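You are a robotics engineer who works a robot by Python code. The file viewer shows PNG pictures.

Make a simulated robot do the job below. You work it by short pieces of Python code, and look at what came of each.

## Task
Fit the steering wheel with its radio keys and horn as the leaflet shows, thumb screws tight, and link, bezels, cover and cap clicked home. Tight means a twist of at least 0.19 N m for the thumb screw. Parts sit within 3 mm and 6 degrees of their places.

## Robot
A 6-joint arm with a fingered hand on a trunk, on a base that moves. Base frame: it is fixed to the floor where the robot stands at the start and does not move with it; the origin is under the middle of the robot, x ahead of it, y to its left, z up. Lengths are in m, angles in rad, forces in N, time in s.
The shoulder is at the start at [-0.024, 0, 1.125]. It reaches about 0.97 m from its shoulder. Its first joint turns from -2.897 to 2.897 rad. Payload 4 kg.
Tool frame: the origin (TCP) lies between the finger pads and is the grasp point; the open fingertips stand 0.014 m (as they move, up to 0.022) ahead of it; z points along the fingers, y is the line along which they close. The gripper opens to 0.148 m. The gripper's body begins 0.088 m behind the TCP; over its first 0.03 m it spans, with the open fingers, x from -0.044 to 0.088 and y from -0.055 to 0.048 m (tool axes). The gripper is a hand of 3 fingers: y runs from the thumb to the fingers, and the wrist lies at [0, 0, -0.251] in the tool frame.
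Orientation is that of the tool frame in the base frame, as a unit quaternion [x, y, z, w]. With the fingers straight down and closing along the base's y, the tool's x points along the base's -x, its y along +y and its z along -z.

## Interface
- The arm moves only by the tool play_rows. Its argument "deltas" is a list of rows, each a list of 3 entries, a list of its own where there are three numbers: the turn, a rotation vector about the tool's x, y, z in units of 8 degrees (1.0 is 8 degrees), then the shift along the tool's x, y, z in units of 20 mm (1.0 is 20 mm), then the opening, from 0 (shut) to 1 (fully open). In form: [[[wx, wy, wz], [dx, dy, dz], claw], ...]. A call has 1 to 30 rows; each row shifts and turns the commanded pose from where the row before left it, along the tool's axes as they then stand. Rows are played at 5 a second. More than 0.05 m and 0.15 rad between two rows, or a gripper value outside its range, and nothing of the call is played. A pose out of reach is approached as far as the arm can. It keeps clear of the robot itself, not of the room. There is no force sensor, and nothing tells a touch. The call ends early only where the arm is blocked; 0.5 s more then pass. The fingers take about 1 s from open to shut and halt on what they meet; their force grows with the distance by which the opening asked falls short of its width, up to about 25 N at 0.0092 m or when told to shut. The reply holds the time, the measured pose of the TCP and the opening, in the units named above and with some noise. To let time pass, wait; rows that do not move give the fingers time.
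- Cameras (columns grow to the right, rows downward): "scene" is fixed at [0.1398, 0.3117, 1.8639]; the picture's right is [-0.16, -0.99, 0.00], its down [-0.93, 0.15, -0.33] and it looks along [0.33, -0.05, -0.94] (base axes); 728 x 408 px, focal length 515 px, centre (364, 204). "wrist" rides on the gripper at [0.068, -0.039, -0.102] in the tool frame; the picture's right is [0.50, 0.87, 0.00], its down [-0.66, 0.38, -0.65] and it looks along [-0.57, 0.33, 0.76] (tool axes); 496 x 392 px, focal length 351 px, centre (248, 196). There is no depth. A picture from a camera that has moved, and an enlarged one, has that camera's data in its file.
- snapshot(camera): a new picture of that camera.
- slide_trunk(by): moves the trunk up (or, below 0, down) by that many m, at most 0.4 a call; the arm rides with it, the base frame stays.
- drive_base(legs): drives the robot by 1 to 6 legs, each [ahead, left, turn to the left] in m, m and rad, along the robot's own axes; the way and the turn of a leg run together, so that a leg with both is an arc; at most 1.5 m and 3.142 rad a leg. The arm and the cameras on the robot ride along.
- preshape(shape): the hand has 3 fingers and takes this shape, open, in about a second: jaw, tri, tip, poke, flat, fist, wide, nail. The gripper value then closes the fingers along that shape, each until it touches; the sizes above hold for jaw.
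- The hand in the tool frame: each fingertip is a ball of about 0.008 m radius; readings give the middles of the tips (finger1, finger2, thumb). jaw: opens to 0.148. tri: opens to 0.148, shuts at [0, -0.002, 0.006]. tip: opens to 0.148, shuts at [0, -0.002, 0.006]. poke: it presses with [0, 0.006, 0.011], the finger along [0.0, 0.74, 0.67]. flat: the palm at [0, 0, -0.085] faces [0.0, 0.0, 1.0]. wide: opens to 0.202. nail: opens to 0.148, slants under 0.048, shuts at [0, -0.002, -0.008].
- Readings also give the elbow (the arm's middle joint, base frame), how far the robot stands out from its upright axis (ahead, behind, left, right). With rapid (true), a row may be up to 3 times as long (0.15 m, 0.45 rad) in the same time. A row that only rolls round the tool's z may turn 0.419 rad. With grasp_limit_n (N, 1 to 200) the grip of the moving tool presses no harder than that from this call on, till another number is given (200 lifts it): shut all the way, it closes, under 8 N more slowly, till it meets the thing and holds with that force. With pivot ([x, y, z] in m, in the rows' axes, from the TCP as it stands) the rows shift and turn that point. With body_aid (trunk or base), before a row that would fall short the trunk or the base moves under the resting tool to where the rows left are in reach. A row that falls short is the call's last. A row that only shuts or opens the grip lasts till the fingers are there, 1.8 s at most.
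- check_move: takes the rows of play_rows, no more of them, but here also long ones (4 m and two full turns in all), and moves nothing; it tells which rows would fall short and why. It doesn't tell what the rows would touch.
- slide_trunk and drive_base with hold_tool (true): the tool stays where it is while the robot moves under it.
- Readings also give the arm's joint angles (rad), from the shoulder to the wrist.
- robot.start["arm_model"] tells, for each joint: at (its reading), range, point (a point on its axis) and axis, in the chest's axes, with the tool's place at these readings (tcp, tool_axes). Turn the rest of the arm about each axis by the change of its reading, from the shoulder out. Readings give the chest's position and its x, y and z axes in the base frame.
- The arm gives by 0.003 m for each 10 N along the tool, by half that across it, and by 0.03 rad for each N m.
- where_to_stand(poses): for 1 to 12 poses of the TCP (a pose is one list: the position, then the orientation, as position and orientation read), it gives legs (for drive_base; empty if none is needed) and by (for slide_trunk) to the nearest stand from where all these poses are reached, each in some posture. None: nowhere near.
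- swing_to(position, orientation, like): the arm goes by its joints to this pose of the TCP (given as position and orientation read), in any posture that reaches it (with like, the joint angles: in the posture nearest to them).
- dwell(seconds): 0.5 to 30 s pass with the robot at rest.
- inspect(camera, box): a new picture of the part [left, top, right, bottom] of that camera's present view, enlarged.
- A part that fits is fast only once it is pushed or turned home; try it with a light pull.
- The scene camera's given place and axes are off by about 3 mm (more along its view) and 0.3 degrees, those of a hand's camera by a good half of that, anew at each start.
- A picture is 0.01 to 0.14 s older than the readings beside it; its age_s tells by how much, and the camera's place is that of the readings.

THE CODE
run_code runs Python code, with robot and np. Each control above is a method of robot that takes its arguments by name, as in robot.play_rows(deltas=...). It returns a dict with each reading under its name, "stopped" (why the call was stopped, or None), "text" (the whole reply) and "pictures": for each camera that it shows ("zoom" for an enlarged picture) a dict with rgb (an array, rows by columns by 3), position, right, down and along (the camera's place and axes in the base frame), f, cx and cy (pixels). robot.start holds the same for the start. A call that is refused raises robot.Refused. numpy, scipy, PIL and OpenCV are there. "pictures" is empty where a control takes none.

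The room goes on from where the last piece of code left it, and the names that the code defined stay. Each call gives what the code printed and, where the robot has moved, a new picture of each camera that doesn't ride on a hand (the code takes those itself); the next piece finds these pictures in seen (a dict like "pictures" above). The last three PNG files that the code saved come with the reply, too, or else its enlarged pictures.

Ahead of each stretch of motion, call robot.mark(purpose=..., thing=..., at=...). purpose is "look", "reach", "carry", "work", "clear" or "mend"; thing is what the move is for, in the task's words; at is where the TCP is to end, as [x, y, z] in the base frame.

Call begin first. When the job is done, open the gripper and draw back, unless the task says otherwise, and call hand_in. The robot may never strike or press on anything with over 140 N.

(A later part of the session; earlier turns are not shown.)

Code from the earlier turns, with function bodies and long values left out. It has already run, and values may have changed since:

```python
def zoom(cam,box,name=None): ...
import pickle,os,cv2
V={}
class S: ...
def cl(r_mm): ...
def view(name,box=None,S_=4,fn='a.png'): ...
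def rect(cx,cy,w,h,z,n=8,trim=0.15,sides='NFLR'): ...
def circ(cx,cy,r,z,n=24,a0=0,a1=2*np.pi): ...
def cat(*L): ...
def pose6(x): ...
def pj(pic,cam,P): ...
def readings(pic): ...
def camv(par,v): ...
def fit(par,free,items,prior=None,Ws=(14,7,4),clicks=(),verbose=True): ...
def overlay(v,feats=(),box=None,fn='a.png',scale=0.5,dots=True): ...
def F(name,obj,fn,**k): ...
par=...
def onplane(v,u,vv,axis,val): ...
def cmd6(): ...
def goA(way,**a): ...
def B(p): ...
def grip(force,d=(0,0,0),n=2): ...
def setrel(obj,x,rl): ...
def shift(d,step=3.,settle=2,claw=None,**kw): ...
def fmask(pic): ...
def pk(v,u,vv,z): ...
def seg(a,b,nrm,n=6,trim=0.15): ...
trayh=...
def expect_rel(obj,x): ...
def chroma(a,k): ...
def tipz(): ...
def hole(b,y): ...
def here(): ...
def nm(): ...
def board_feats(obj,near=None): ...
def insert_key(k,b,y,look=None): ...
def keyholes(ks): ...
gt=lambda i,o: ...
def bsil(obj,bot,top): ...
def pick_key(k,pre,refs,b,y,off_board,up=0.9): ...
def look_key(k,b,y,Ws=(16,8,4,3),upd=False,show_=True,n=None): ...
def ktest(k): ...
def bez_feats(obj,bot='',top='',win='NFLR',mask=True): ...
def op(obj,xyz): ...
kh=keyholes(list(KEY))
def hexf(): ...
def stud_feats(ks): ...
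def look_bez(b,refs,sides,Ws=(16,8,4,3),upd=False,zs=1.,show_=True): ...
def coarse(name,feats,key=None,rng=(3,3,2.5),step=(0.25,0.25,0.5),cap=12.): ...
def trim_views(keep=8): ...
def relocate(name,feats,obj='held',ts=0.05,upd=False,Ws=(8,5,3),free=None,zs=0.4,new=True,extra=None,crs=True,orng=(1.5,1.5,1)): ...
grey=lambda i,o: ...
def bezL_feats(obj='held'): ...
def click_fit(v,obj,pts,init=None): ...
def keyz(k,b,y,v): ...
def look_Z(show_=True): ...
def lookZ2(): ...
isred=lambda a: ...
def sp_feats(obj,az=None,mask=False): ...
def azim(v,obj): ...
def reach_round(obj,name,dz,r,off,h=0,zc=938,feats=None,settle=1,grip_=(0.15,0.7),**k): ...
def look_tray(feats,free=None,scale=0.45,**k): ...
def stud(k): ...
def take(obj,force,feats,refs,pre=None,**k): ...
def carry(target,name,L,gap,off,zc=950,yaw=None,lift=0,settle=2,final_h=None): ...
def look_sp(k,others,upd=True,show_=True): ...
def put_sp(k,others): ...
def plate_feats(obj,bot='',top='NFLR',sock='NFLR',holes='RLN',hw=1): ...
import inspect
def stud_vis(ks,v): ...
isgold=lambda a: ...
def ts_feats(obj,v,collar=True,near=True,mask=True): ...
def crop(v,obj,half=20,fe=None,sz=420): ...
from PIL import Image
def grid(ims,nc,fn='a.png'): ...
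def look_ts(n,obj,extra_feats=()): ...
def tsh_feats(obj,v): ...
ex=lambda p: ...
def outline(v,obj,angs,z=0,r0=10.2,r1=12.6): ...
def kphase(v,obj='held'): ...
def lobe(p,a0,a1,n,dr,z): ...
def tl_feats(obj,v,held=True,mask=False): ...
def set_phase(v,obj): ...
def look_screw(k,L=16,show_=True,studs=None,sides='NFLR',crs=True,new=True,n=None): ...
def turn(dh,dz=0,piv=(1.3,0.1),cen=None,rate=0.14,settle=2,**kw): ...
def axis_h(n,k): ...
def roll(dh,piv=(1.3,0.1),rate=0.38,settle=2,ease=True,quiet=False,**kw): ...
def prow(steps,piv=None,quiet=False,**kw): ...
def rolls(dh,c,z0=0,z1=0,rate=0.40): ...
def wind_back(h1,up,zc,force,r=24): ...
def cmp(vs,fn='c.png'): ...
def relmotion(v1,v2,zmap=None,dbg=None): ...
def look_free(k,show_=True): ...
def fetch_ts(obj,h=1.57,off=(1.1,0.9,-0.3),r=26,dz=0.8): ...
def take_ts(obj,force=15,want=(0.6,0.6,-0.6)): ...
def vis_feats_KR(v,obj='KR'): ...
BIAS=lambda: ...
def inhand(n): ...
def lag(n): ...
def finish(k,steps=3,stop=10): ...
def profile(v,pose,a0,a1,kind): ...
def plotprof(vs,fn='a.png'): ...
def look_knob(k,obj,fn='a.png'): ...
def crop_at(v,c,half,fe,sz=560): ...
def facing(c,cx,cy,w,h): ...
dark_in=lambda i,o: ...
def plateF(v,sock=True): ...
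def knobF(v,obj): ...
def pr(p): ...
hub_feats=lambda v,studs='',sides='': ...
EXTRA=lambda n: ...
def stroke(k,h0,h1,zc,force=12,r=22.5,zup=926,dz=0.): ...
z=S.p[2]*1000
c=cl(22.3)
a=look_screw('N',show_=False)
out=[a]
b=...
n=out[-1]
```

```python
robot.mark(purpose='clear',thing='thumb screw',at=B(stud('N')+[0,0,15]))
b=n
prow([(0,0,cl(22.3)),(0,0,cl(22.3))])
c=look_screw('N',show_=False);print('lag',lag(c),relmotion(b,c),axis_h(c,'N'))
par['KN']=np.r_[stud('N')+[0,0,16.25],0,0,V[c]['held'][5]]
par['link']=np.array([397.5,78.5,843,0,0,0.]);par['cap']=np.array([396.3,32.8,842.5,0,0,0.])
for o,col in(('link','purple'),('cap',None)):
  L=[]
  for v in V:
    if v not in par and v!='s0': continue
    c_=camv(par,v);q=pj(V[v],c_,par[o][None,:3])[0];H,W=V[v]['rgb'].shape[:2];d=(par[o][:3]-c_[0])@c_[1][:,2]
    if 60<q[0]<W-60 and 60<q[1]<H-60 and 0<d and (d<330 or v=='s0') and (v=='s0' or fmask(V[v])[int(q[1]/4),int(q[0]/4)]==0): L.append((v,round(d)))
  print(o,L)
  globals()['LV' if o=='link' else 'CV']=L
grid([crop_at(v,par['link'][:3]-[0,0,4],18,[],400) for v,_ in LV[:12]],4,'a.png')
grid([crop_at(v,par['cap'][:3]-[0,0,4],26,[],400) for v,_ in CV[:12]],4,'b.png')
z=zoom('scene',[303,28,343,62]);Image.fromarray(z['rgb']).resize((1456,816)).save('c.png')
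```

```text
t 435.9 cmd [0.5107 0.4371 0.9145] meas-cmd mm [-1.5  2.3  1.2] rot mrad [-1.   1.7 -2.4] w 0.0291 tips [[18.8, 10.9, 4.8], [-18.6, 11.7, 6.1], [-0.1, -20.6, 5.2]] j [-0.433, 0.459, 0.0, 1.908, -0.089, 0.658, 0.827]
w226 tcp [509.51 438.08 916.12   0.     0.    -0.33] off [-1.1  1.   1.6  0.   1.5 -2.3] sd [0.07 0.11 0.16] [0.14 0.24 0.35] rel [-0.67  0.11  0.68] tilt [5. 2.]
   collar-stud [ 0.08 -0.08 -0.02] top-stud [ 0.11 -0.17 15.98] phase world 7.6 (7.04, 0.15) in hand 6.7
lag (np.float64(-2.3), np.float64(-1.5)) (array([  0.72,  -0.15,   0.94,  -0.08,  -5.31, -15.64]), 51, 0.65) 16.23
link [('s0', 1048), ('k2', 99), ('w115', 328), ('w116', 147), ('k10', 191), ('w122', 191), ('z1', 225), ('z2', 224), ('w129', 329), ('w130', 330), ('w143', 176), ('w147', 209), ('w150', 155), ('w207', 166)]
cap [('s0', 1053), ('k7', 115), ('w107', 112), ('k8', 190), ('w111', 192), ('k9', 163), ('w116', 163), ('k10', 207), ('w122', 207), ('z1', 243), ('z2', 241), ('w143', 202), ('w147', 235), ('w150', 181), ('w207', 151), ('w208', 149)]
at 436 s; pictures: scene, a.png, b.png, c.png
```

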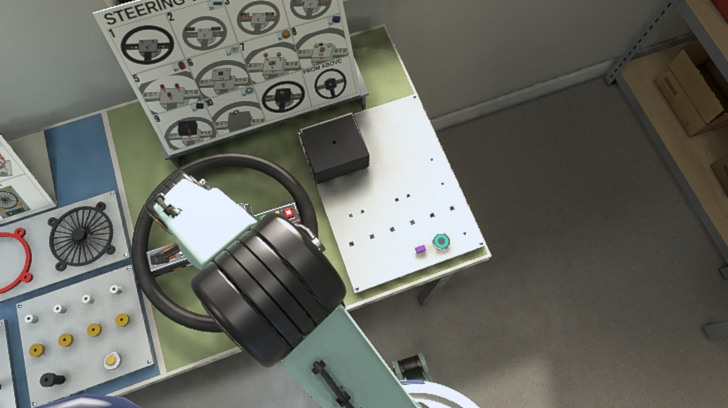

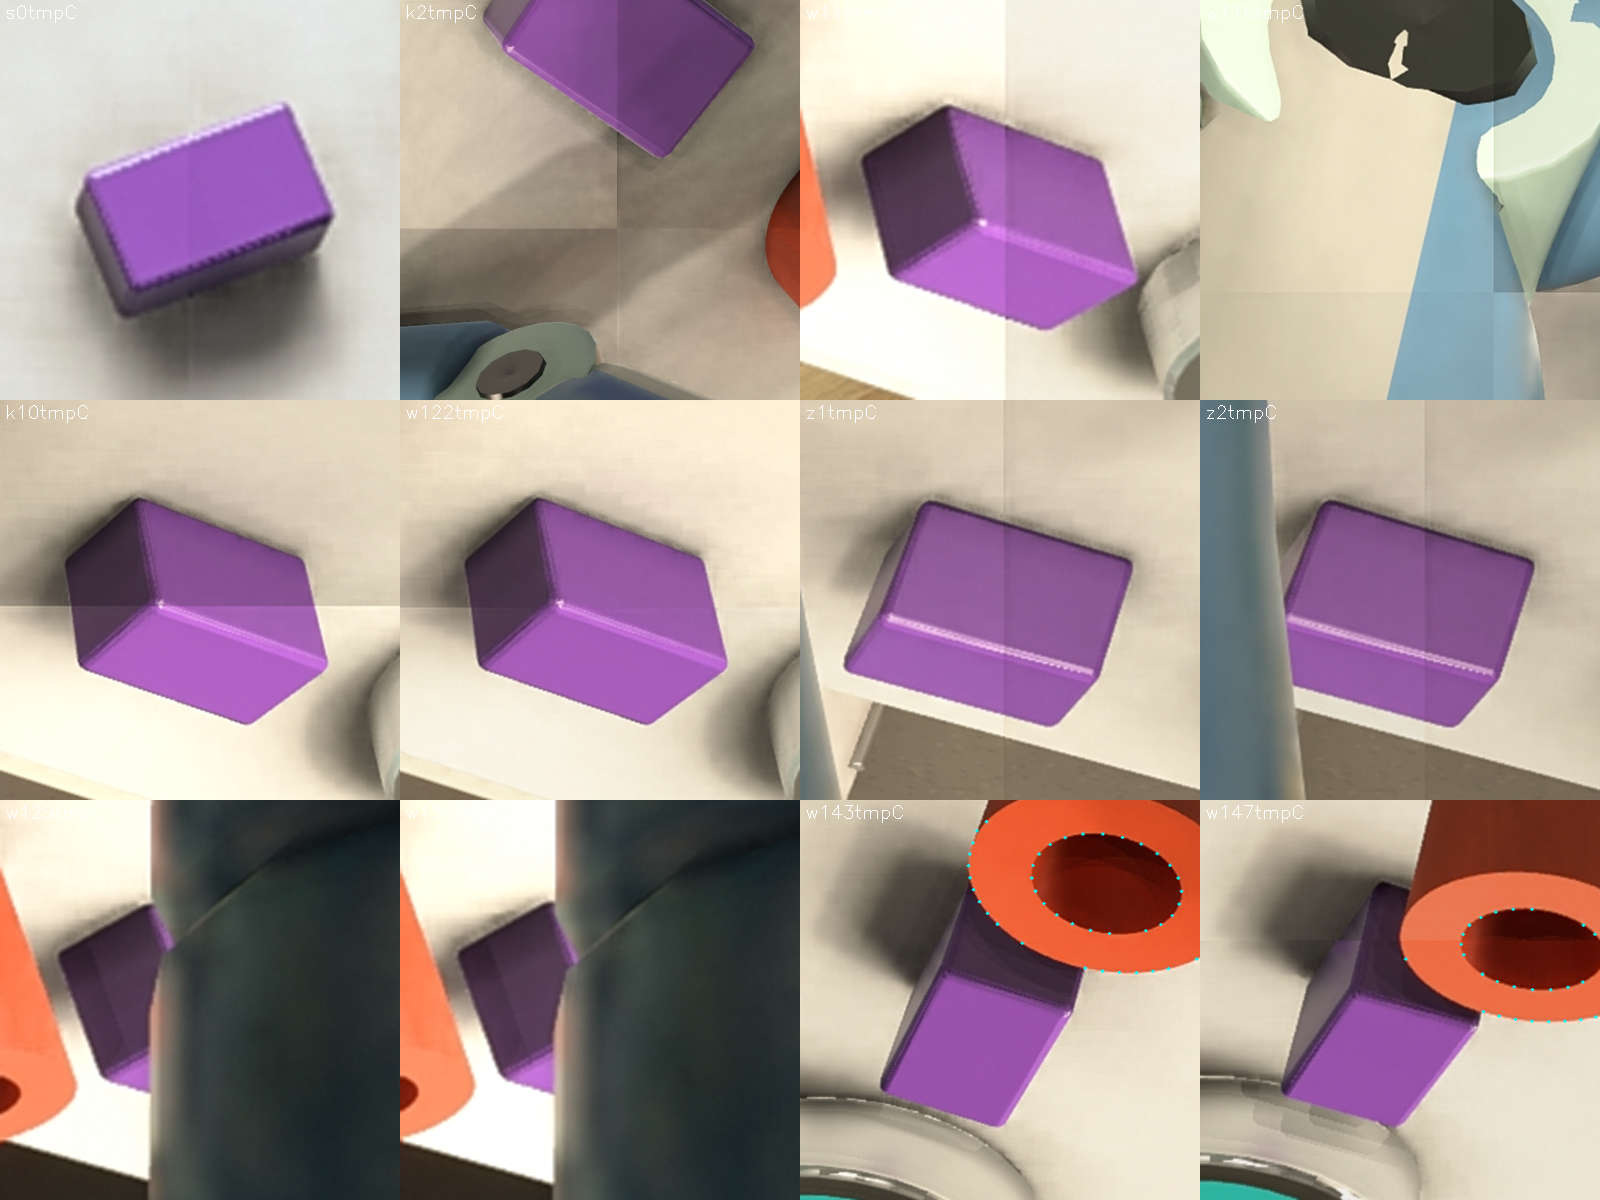

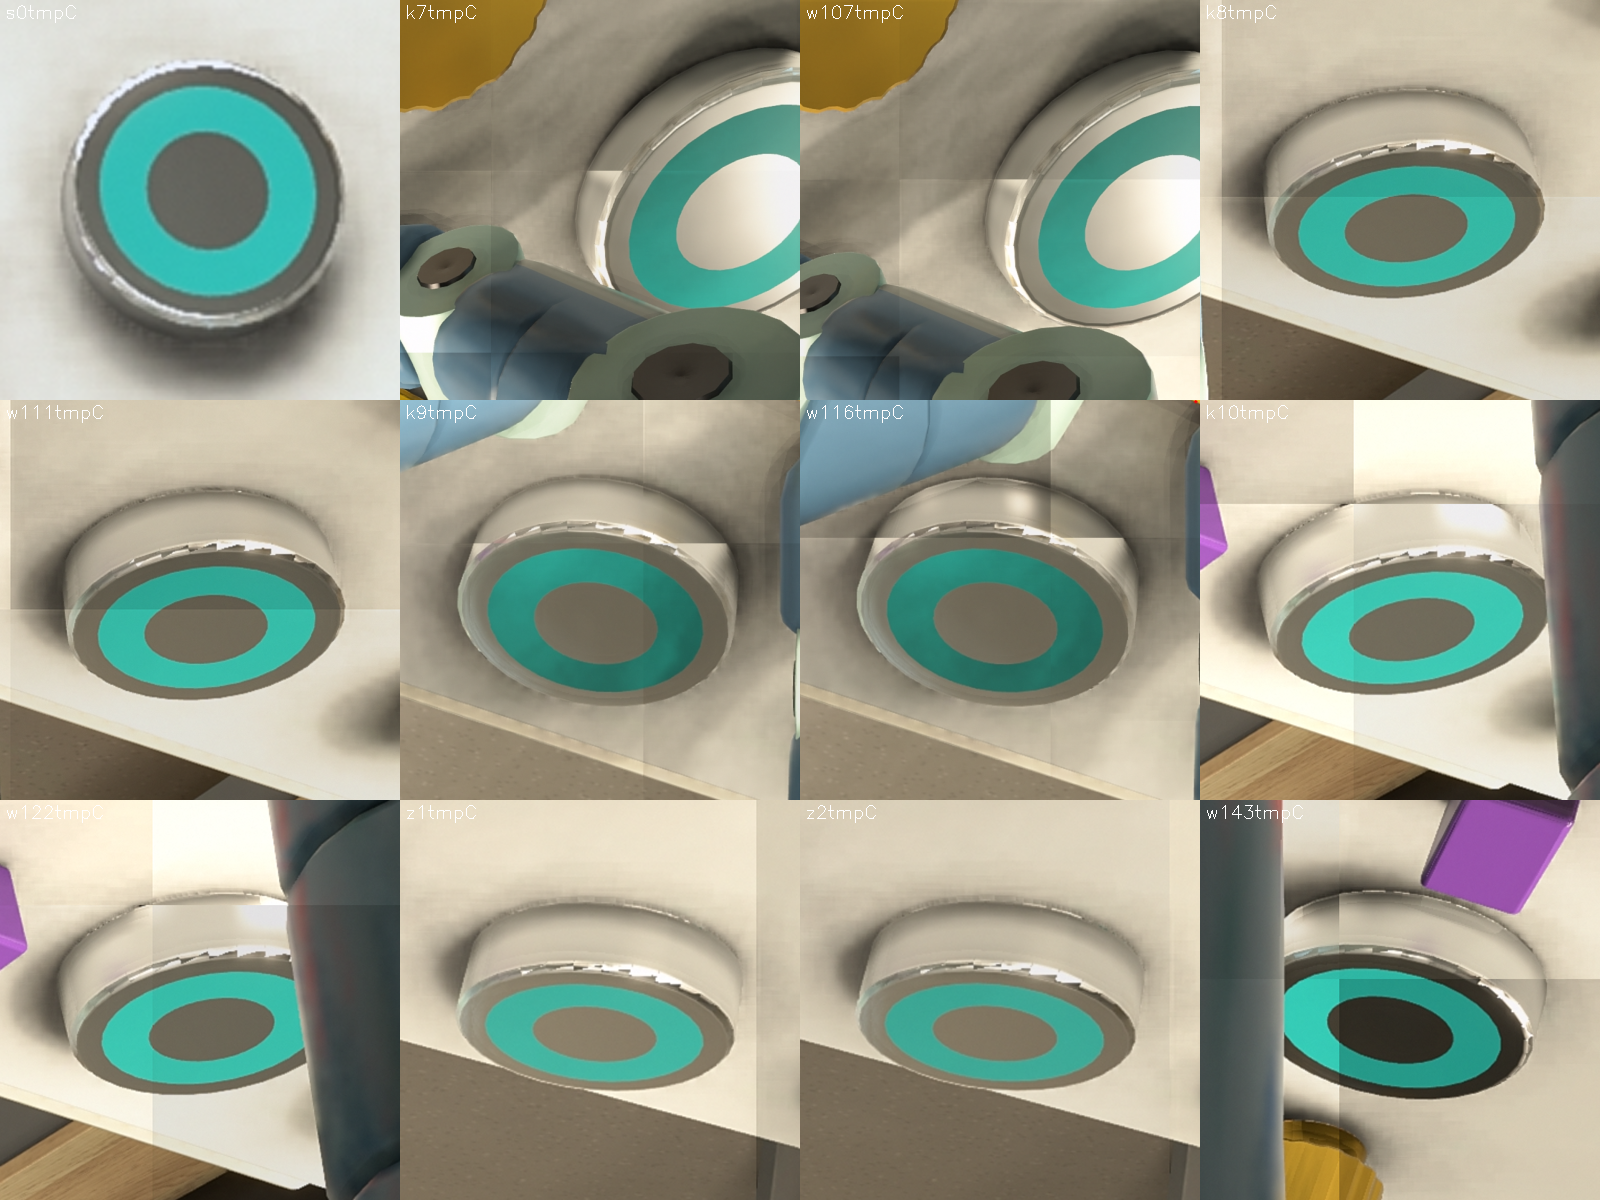

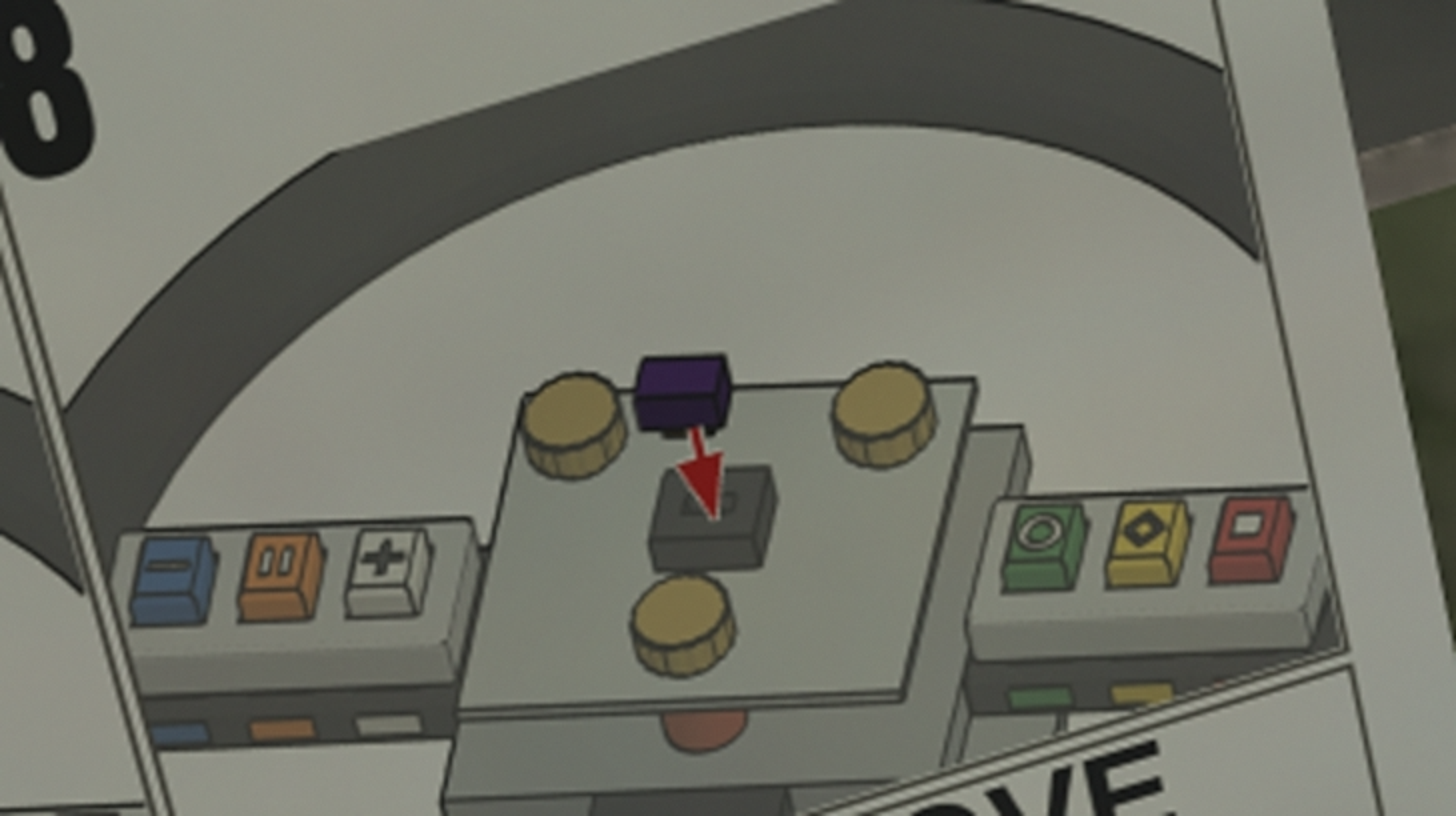

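```python
par['nd']=np.array([12.,20.,12.,0.4]) # link size u, v, height, edge round
par['link']=np.array([396.5,78.5,846,0,0,0.])
ispur=lambda a:chroma(a,'purple')>0.05
def link_feats(obj,v,mask=True,sides='NFLR',inner=False):
    p0,R=pose6(par[obj]);c=R.T@(camv(par,v)[0]-p0);fs=facing(c,0,0,*par['nd'][:2]);top=''.join(s for s in 'NFLR' if s not in fs and s in sides);bot=''.join(s for s in fs if s in sides)
    t=lambda i,o:ispur(i)&~ispur(o);L=[]
    if top: L.append(F('ltop',obj,lambda p:rect(0,0,p['nd'][0]-p['nd'][3],p['nd'][1]-p['nd'][3],-p['nd'][3]/2,14,0.1,top),thr=1.5,test=t,mask=mask))
    if bot: L.append(F('lbot',obj,lambda p:rect(0,0,p['nd'][0]-p['nd'][3],p['nd'][1]-p['nd'][3],-p['nd'][2]+p['nd'][3]/2,14,0.1,bot),thr=1.2,test=t,mask=mask))
    cs=[(sx,sy) for sx in(1,-1) for sy in(1,-1) if (('F' if sx>0 else 'N') in fs)!=(('L' if sy>0 else 'R') in fs)]
    def vert(p):
        o=[]
        for sx,sy in cs:
            x,y=sx*(p['nd'][0]-p['nd'][3])/2,sy*(p['nd'][1]-p['nd'][3])/2;d=np.array([x,y])-c[:2];nn=np.array([-d[1],d[0]]);nn*=np.sign(nn@[x,y])
            o.append(seg([x,y,-1],[x,y,-p['nd'][2]+1],[nn[0],nn[1],0],8))
        return cat(*o)
    if cs: L.append(F('lvert',obj,vert,thr=1.5,vert=True,test=t,mask=mask))
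    return L
vs=['s0','k10','z1','w115','w150','k2','w143','w147']
sd_=fit(par,{'link':[0,1,2,5],'nd':[0,1,2]},[(v,f) for v in vs for f in link_feats('link',v)],None,Ws=(20,12,7,4,3),verbose=False)
print(par['link'],par['nd'],sd_)
par['cd']=np.array([14.,7.8,18.,8.5])
isteal=lambda a:(a[...,1]>1.3*a[...,0])&(a[...,2]>1.15*a[...,0])
def cap_feats(obj,mask=True):
    return [F('cout',obj,lambda p:circ(0,0,p['cd'][0],0,48),thr=1.5,test=lambda i,o:isteal(i)&~isteal(o),mask=mask),F('cin',obj,lambda p:circ(0,0,p['cd'][1],0,32),thr=1.5,test=lambda i,o:isteal(o)&~isteal(i),mask=mask)]
vc=['s0','k7','k8','k9','k10','z1','w143','w150','w207']
sd_=fit(par,{'cap':[0,1,2],'cd':[0,1]},[(v,f) for v in vc for f in cap_feats('cap')],None,Ws=(20,12,7,4,3),verbose=False)
print(par['cap'],par['cd'],sd_)
capside=lambda obj:[F('crim',obj,lambda p:cat(circ(0,0,p['cd'][2],-1,40),circ(0,0,p['cd'][2],-p['cd'][3],40)))]
grid([crop_at(v,par['link'][:3]-[0,0,6],17,link_feats('link',v),400) for v in vs],4,'a.png')
grid([crop_at(v,par['cap'][:3]-[0,0,4],24,cap_feats('cap')+capside('cap'),500) for v in('s0','k8','k9','z1','w150','w207')],3,'b.png')
par['sl']=np.array([3.1,0.,5.,12.,0.6])
slotF=lambda:[F('slot','plateW',lambda p:cat(rect(p['sl'][0],p['sl'][1],p['sl'][2],p['sl'][3],p['sk'][3]-p['sl'][4],8,0.1),rect(p['sl'][0],p['sl'][1],p['sl'][2]+2*p['sl'][4],p['sl'][3]+2*p['sl'][4],p['sk'][3],8,0.1)))]
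def bright(im): return np.clip(im.astype(float)*3,0,255).astype(np.uint8)
ims=[crop_at(v,op('plateW',[3.1,0,11]),10,slotF(),500) for v in('w209','w210','w212','w216','w197','w204')]
grid([bright(i) for i in ims],3,'c.png')
```

```text
[396.5174  78.8177 845.8012   0.       0.      -0.0087] [11.9012 19.7188 11.7392  0.4   ] {'link': [0.0441, 0.0472, 0.0676, 0.0065], 'nd': [0.0926, 0.1193, 0.1202]}
[396.4141  32.7706 842.9316   0.       0.       0.    ] [13.9628  7.9493 18.      8.5   ] {'cap': [0.0269, 0.03, 0.0248], 'cd': [0.0259, 0.0302]}
at 436 s; pictures: a.png, b.png, c.png
```

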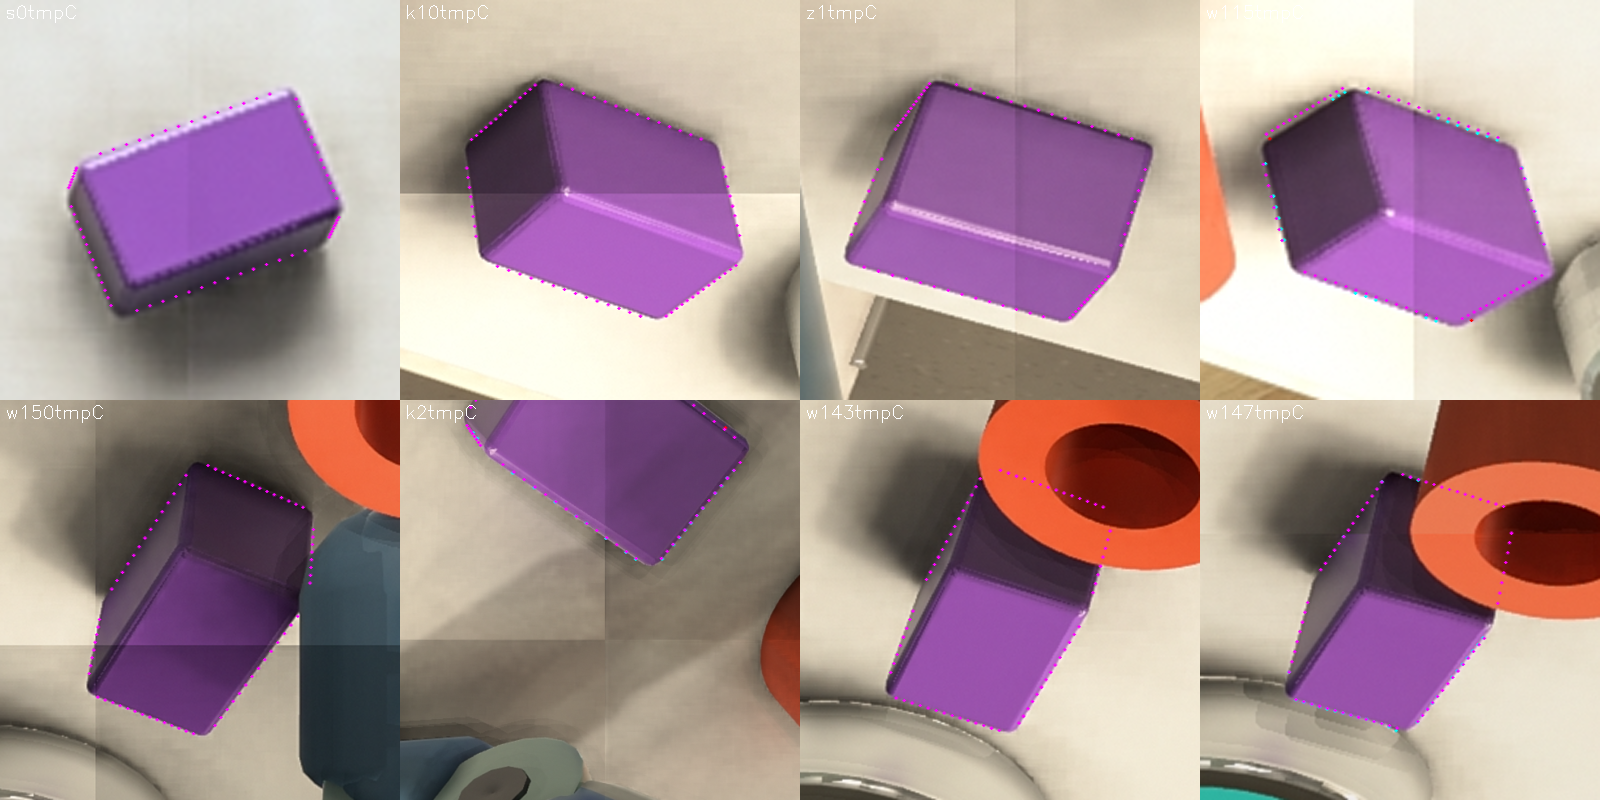

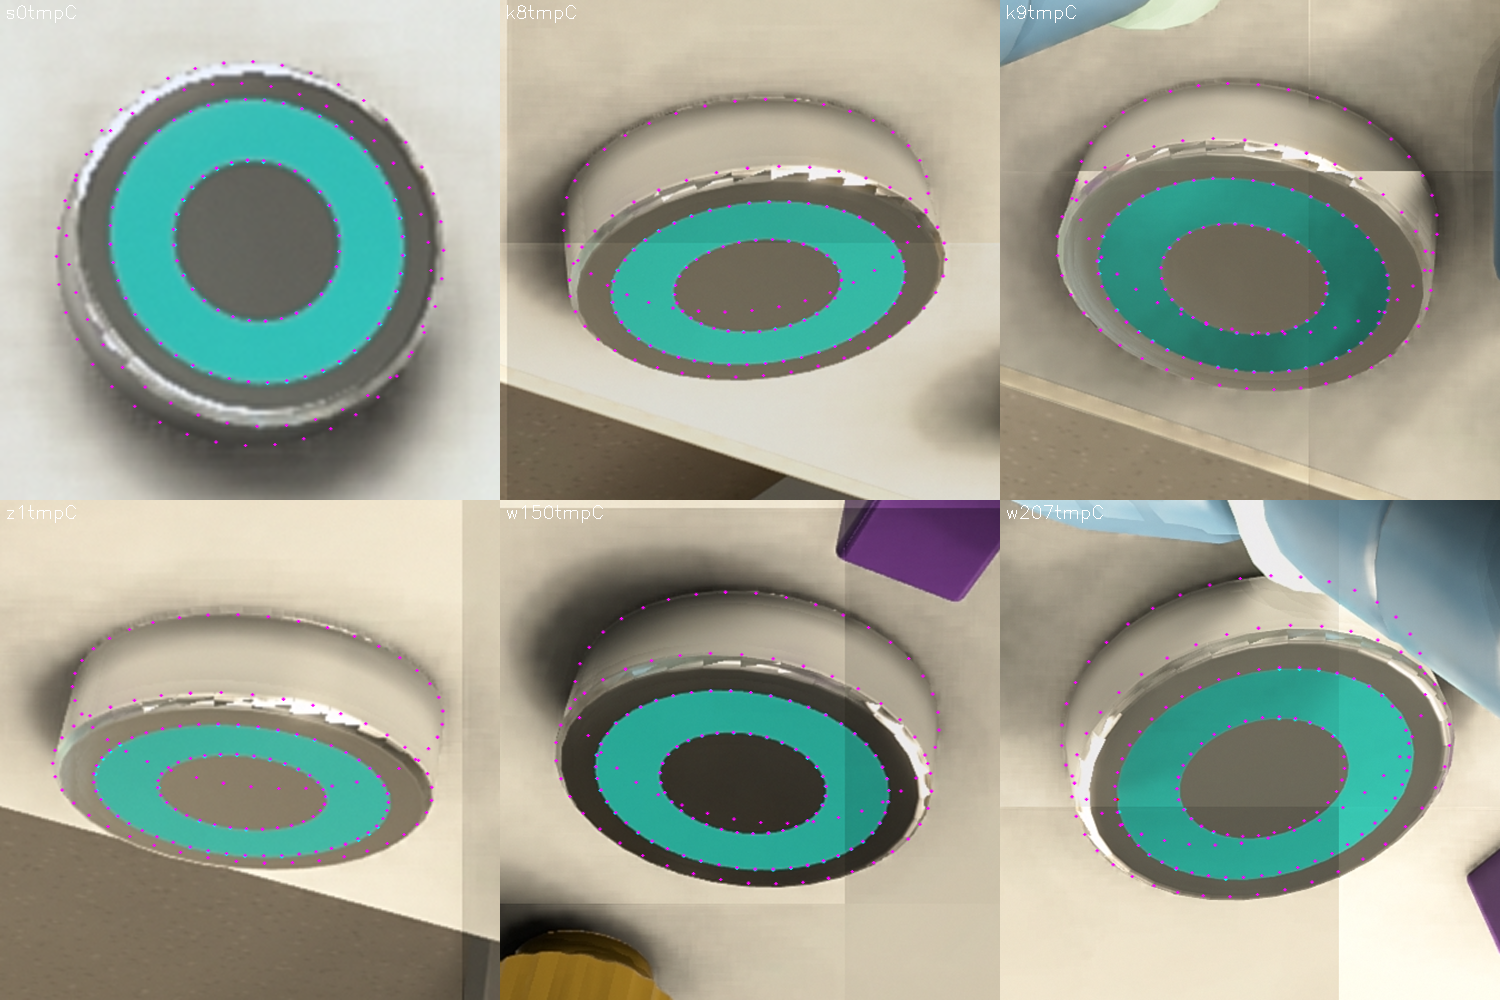

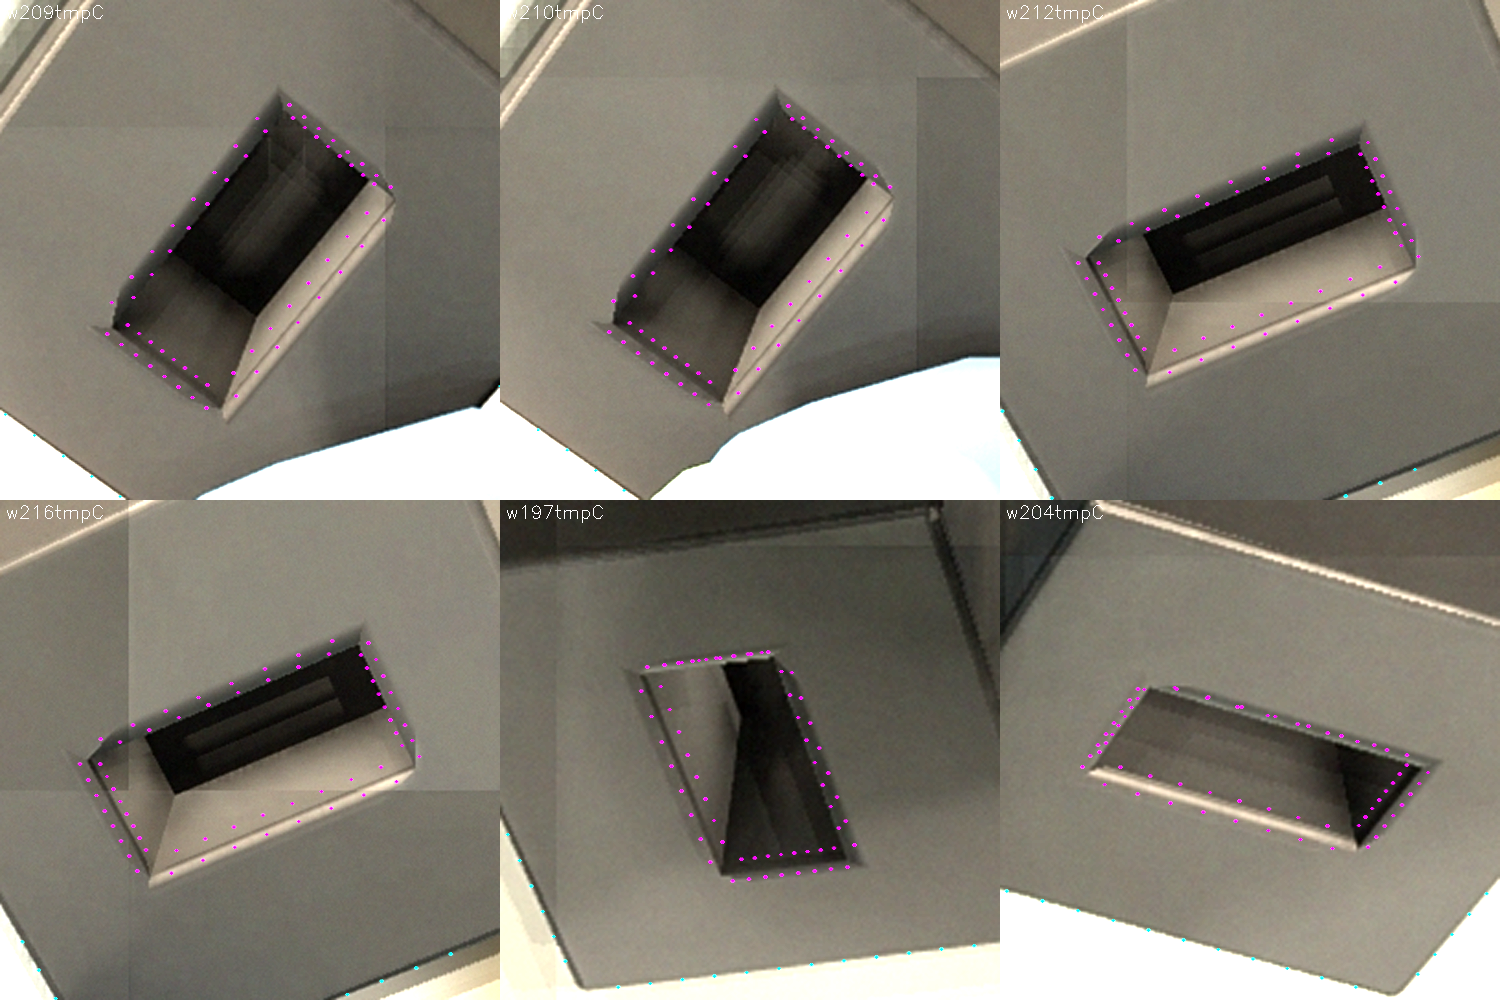

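```python
par['sl']=np.array([3.0,0.,5.5,12.4,0.4])
t=par['link'][:3]+[0,2.2,2.7];robot.mark(purpose='reach',thing='link',at=B(t))
S.off=np.r_[-1.5,1.0,0.5,0,0,0];a=here()
goA([[a[0],a[1],950],[t[0],t[1],938],t],h=-np.pi/2-0.009,claw=cl(22),vmax=0.042,v1=0.002,settle=2,blend=0.03,grip=(0.15,0.7),turn=(0.12,0.85))
def newview():
    n=nm();view(n,fn=None);V[n]['c6']=cmd6();V[n]['rd']=readings(V[n]);V[n]['tipz']=tipz();trim_views()
    a,b=V[n]['rd'];par[n]=(a+b)/2;return n
n=newview();fe=link_feats('link',n)+cap_feats('cap')
relocate(n,fe,obj=None,upd=True,new=False);overlay(n,fe,None,'a.png',scale=0.6)
print('want',t)
```

```text
t 439.6 cmd [0.398 0.08  0.848] meas-cmd mm [-2.6  0.9  1. ] rot mrad [-3.8  2.4  3.2] w 0.03 tips [[18.9, 10.6, 6.4], [-18.6, 10.9, 6.0], [0.5, -21.2, 5.0]] j [0.463, 0.44, 0.0, 2.309, 0.202, 0.279, 0.92]
w227/ltop 23/28 0.3; w227/lbot 12/28 0.4; w227/lvert 0/16 2.5; w227/cout 38/48 0.2; w227/cin 31/32 0.0
w227 tcp [  395.14    80.5    848.9     -3.29     2.49 -1577.01] sd [0.16 0.16 0.27] off [-2.9  0.5  0.9 -3.3  2.5  2.8] rd-vis [-0.1 -0.3  0.6]
want [396.5174  81.0177 848.5012]
at 440 s; pictures: scene, a.png
```

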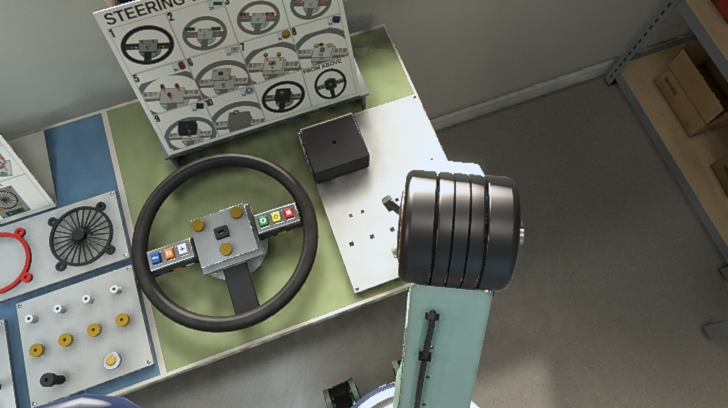

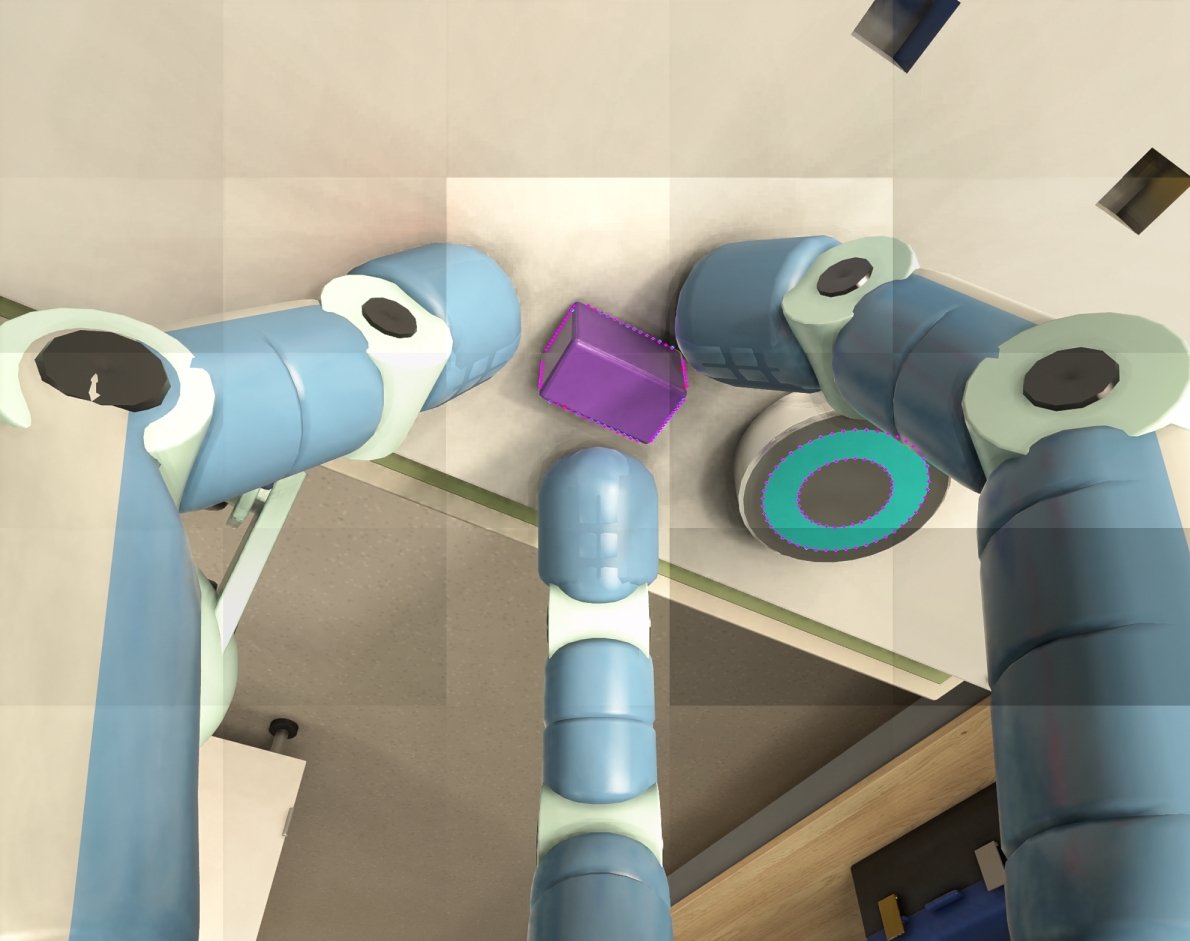

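```python
grip(12,d=(1.25,0.45,-0.7))
x=par[n].copy();x[:3]+=[1.3,0.45,-0.7];par['held']=par['link'].copy();S.rel=expect_rel('held',x);S.zrel=None
n=newview();setrel('held',par[n],S.rel)
fe=link_feats('held',n,mask=False)+cap_feats('cap')
relocate(n,fe,ts=0.02,new=False,extra=lambda p:[[(p['held'][2]-845.85)/0.3]])
overlay(n,fe,(780,380,1280,880),'a.png',scale=2)
```

```text
t 441.2 cmd [0.3993 0.0805 0.8473] meas-cmd mm [-3.   2.3  2.5] rot mrad [-3.8  2.4  3.2] w 0.0136 tips [[12.1, 6.2, 5.0], [-10.5, 6.3, 5.1], [0.3, -12.7, 4.9]] j [0.457, 0.44, 0.0, 2.309, 0.201, 0.279, 0.925]
w228/ltop 19/28 0.1; w228/lbot 3/28 0.7; w228/cout 28/48 0.3; w228/cin 18/32 0.2
w228 tcp [  395.86    81.99   849.29    -3.51     1.66 -1576.19] sd [0.36 0.37 0.49] off [-3.4  1.5  2.  -3.5  1.7  3.6] rd-vis [0.5 0.3 0.2]
  held [396.14  78.92 845.83  -3.68   4.12  -4.56] sd [0.311 0.248 0.295 0.02  0.019 0.027]
  rel [ 3.06  0.31 -3.47]
at 441 s; pictures: scene, a.png
```

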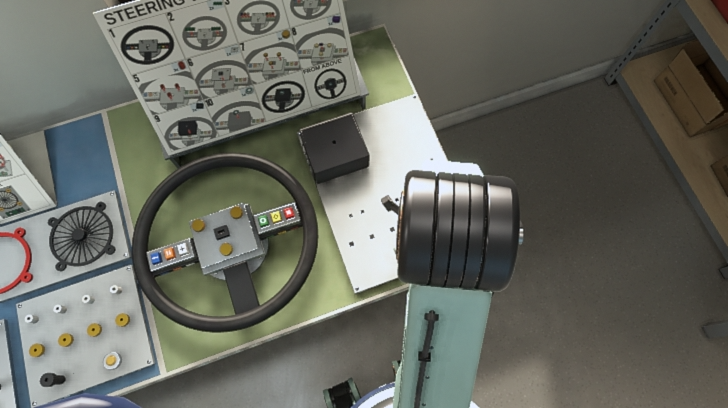

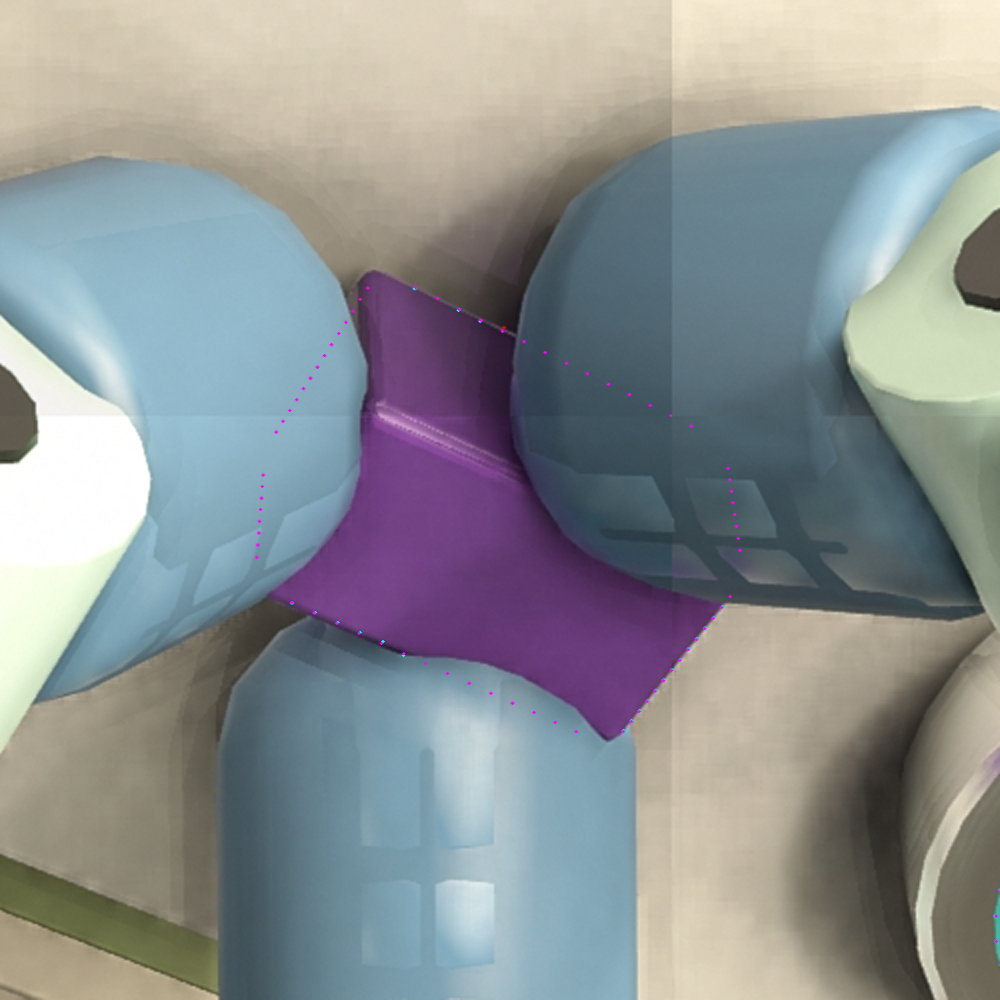

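```python
S.zrel=(S.rel[0][2],tipz())
robot.mark(purpose='carry',thing='link',at=B([546,441,940]))
shift([0,0,16],step=5,settle=2)
n=newview();setrel('held',par[n],S.rel)
fe=link_feats('held',n,mask=False)+cap_feats('cap')
relocate(n,fe,ts=0.03,new=False,zs=0.6)
overlay(n,fe,(780,330,1280,830),'a.png',scale=2)
```

```text
t 442.5 cmd [0.3993 0.0805 0.8633] meas-cmd mm [-2.5  1.9  2. ] rot mrad [-3.8  2.4  3.2] w 0.0137 tips [[12.1, 6.2, 5.0], [-10.5, 6.3, 5.1], [-0.3, -11.6, 3.5]] j [0.459, 0.398, 0.0, 2.311, 0.176, 0.319, 0.948]
w229/ltop 14/28 0.0; w229/lbot 4/28 0.2; w229/cout 19/48 0.2; w229/cin 10/32 0.3
w229 tcp [  396.48    81.95   864.65    -2.97     1.82 -1576.98] sd [0.47 0.49 0.71] off [-2.8  1.5  1.4 -3.   1.8  2.8] rd-vis [-0.2  0.3  0.2]
  held [396.81  78.88 861.56  -0.62  -2.5   -4.38] sd [0.624 0.589 0.924 0.03  0.028 0.029]
  rel [ 3.06  0.36 -3.1 ]
at 443 s; pictures: scene, a.png
```

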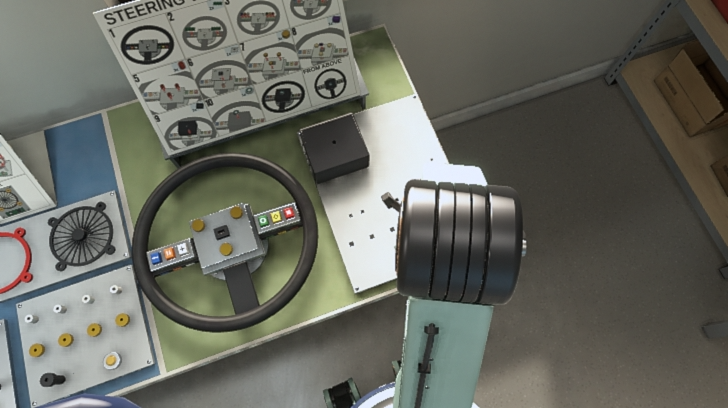

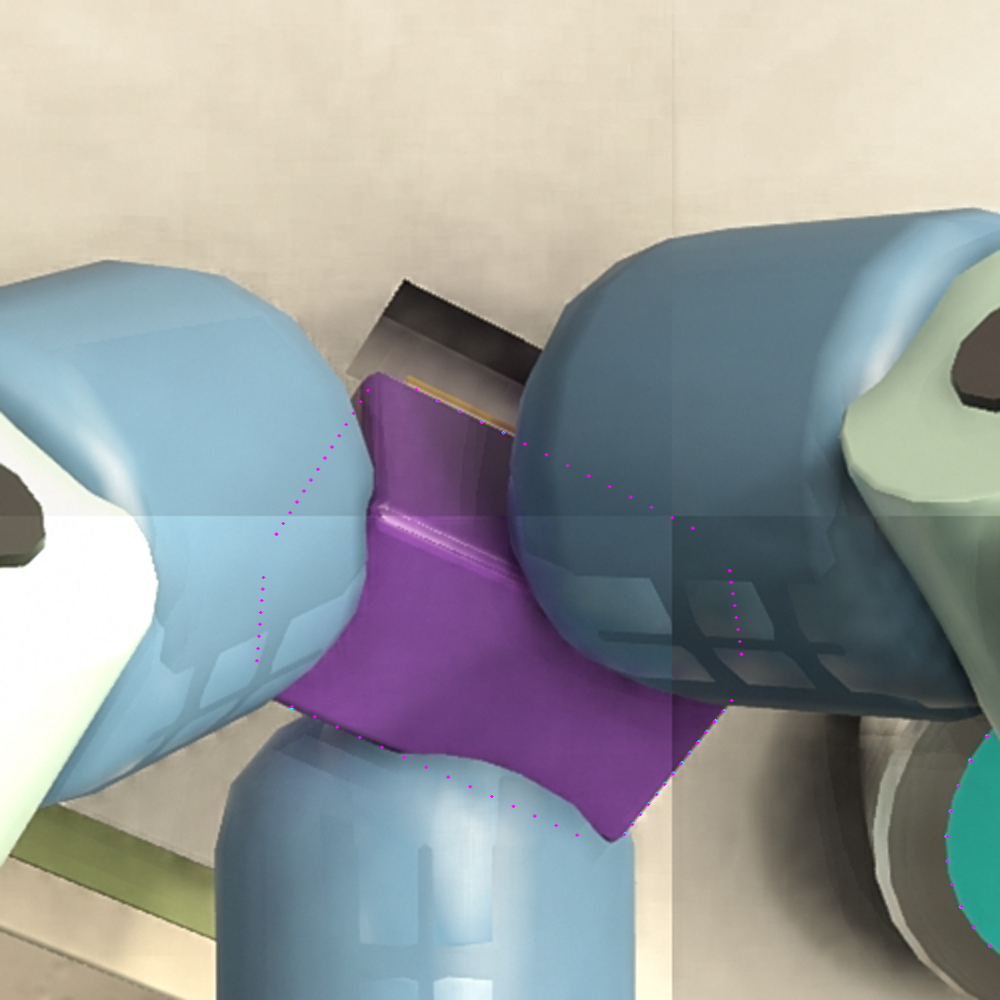

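```python
print(type(trayh),type(kh))
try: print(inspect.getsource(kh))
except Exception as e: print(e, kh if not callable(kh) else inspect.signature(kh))
th=trayh if isinstance(trayh,list) else [trayh]
khs=kh if isinstance(kh,list) else [kh]
print([f['name'] for f in th+khs if isinstance(f,dict)])
for wu in(2.0,2.35,2.6):
    print(wu,[(onplane('w229',780+a/2,330+b/2,0,par['held'][0]+wu)-par['held'][:3]).round(2) for a,b in((408,376),(512,428))])
print([pk('w229',780+a/2,330+b/2,834.0)-[396.52,78.82,834] for a,b in((405,279),(345,373),(540,350))])
overlay('w229',[f for f in th+khs if isinstance(f,dict)],None,'a.png',scale=0.6)
```

```text
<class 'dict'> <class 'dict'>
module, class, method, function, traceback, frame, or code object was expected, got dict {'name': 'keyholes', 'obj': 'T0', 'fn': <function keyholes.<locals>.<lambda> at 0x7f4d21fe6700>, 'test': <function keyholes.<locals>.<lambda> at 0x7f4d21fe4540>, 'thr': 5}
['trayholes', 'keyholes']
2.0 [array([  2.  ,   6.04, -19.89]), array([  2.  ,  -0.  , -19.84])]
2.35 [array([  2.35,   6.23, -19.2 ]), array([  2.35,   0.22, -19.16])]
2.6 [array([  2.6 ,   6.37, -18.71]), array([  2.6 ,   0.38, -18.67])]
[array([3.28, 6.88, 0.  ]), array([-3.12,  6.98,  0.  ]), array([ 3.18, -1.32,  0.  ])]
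at 443 s; pictures: a.png
```

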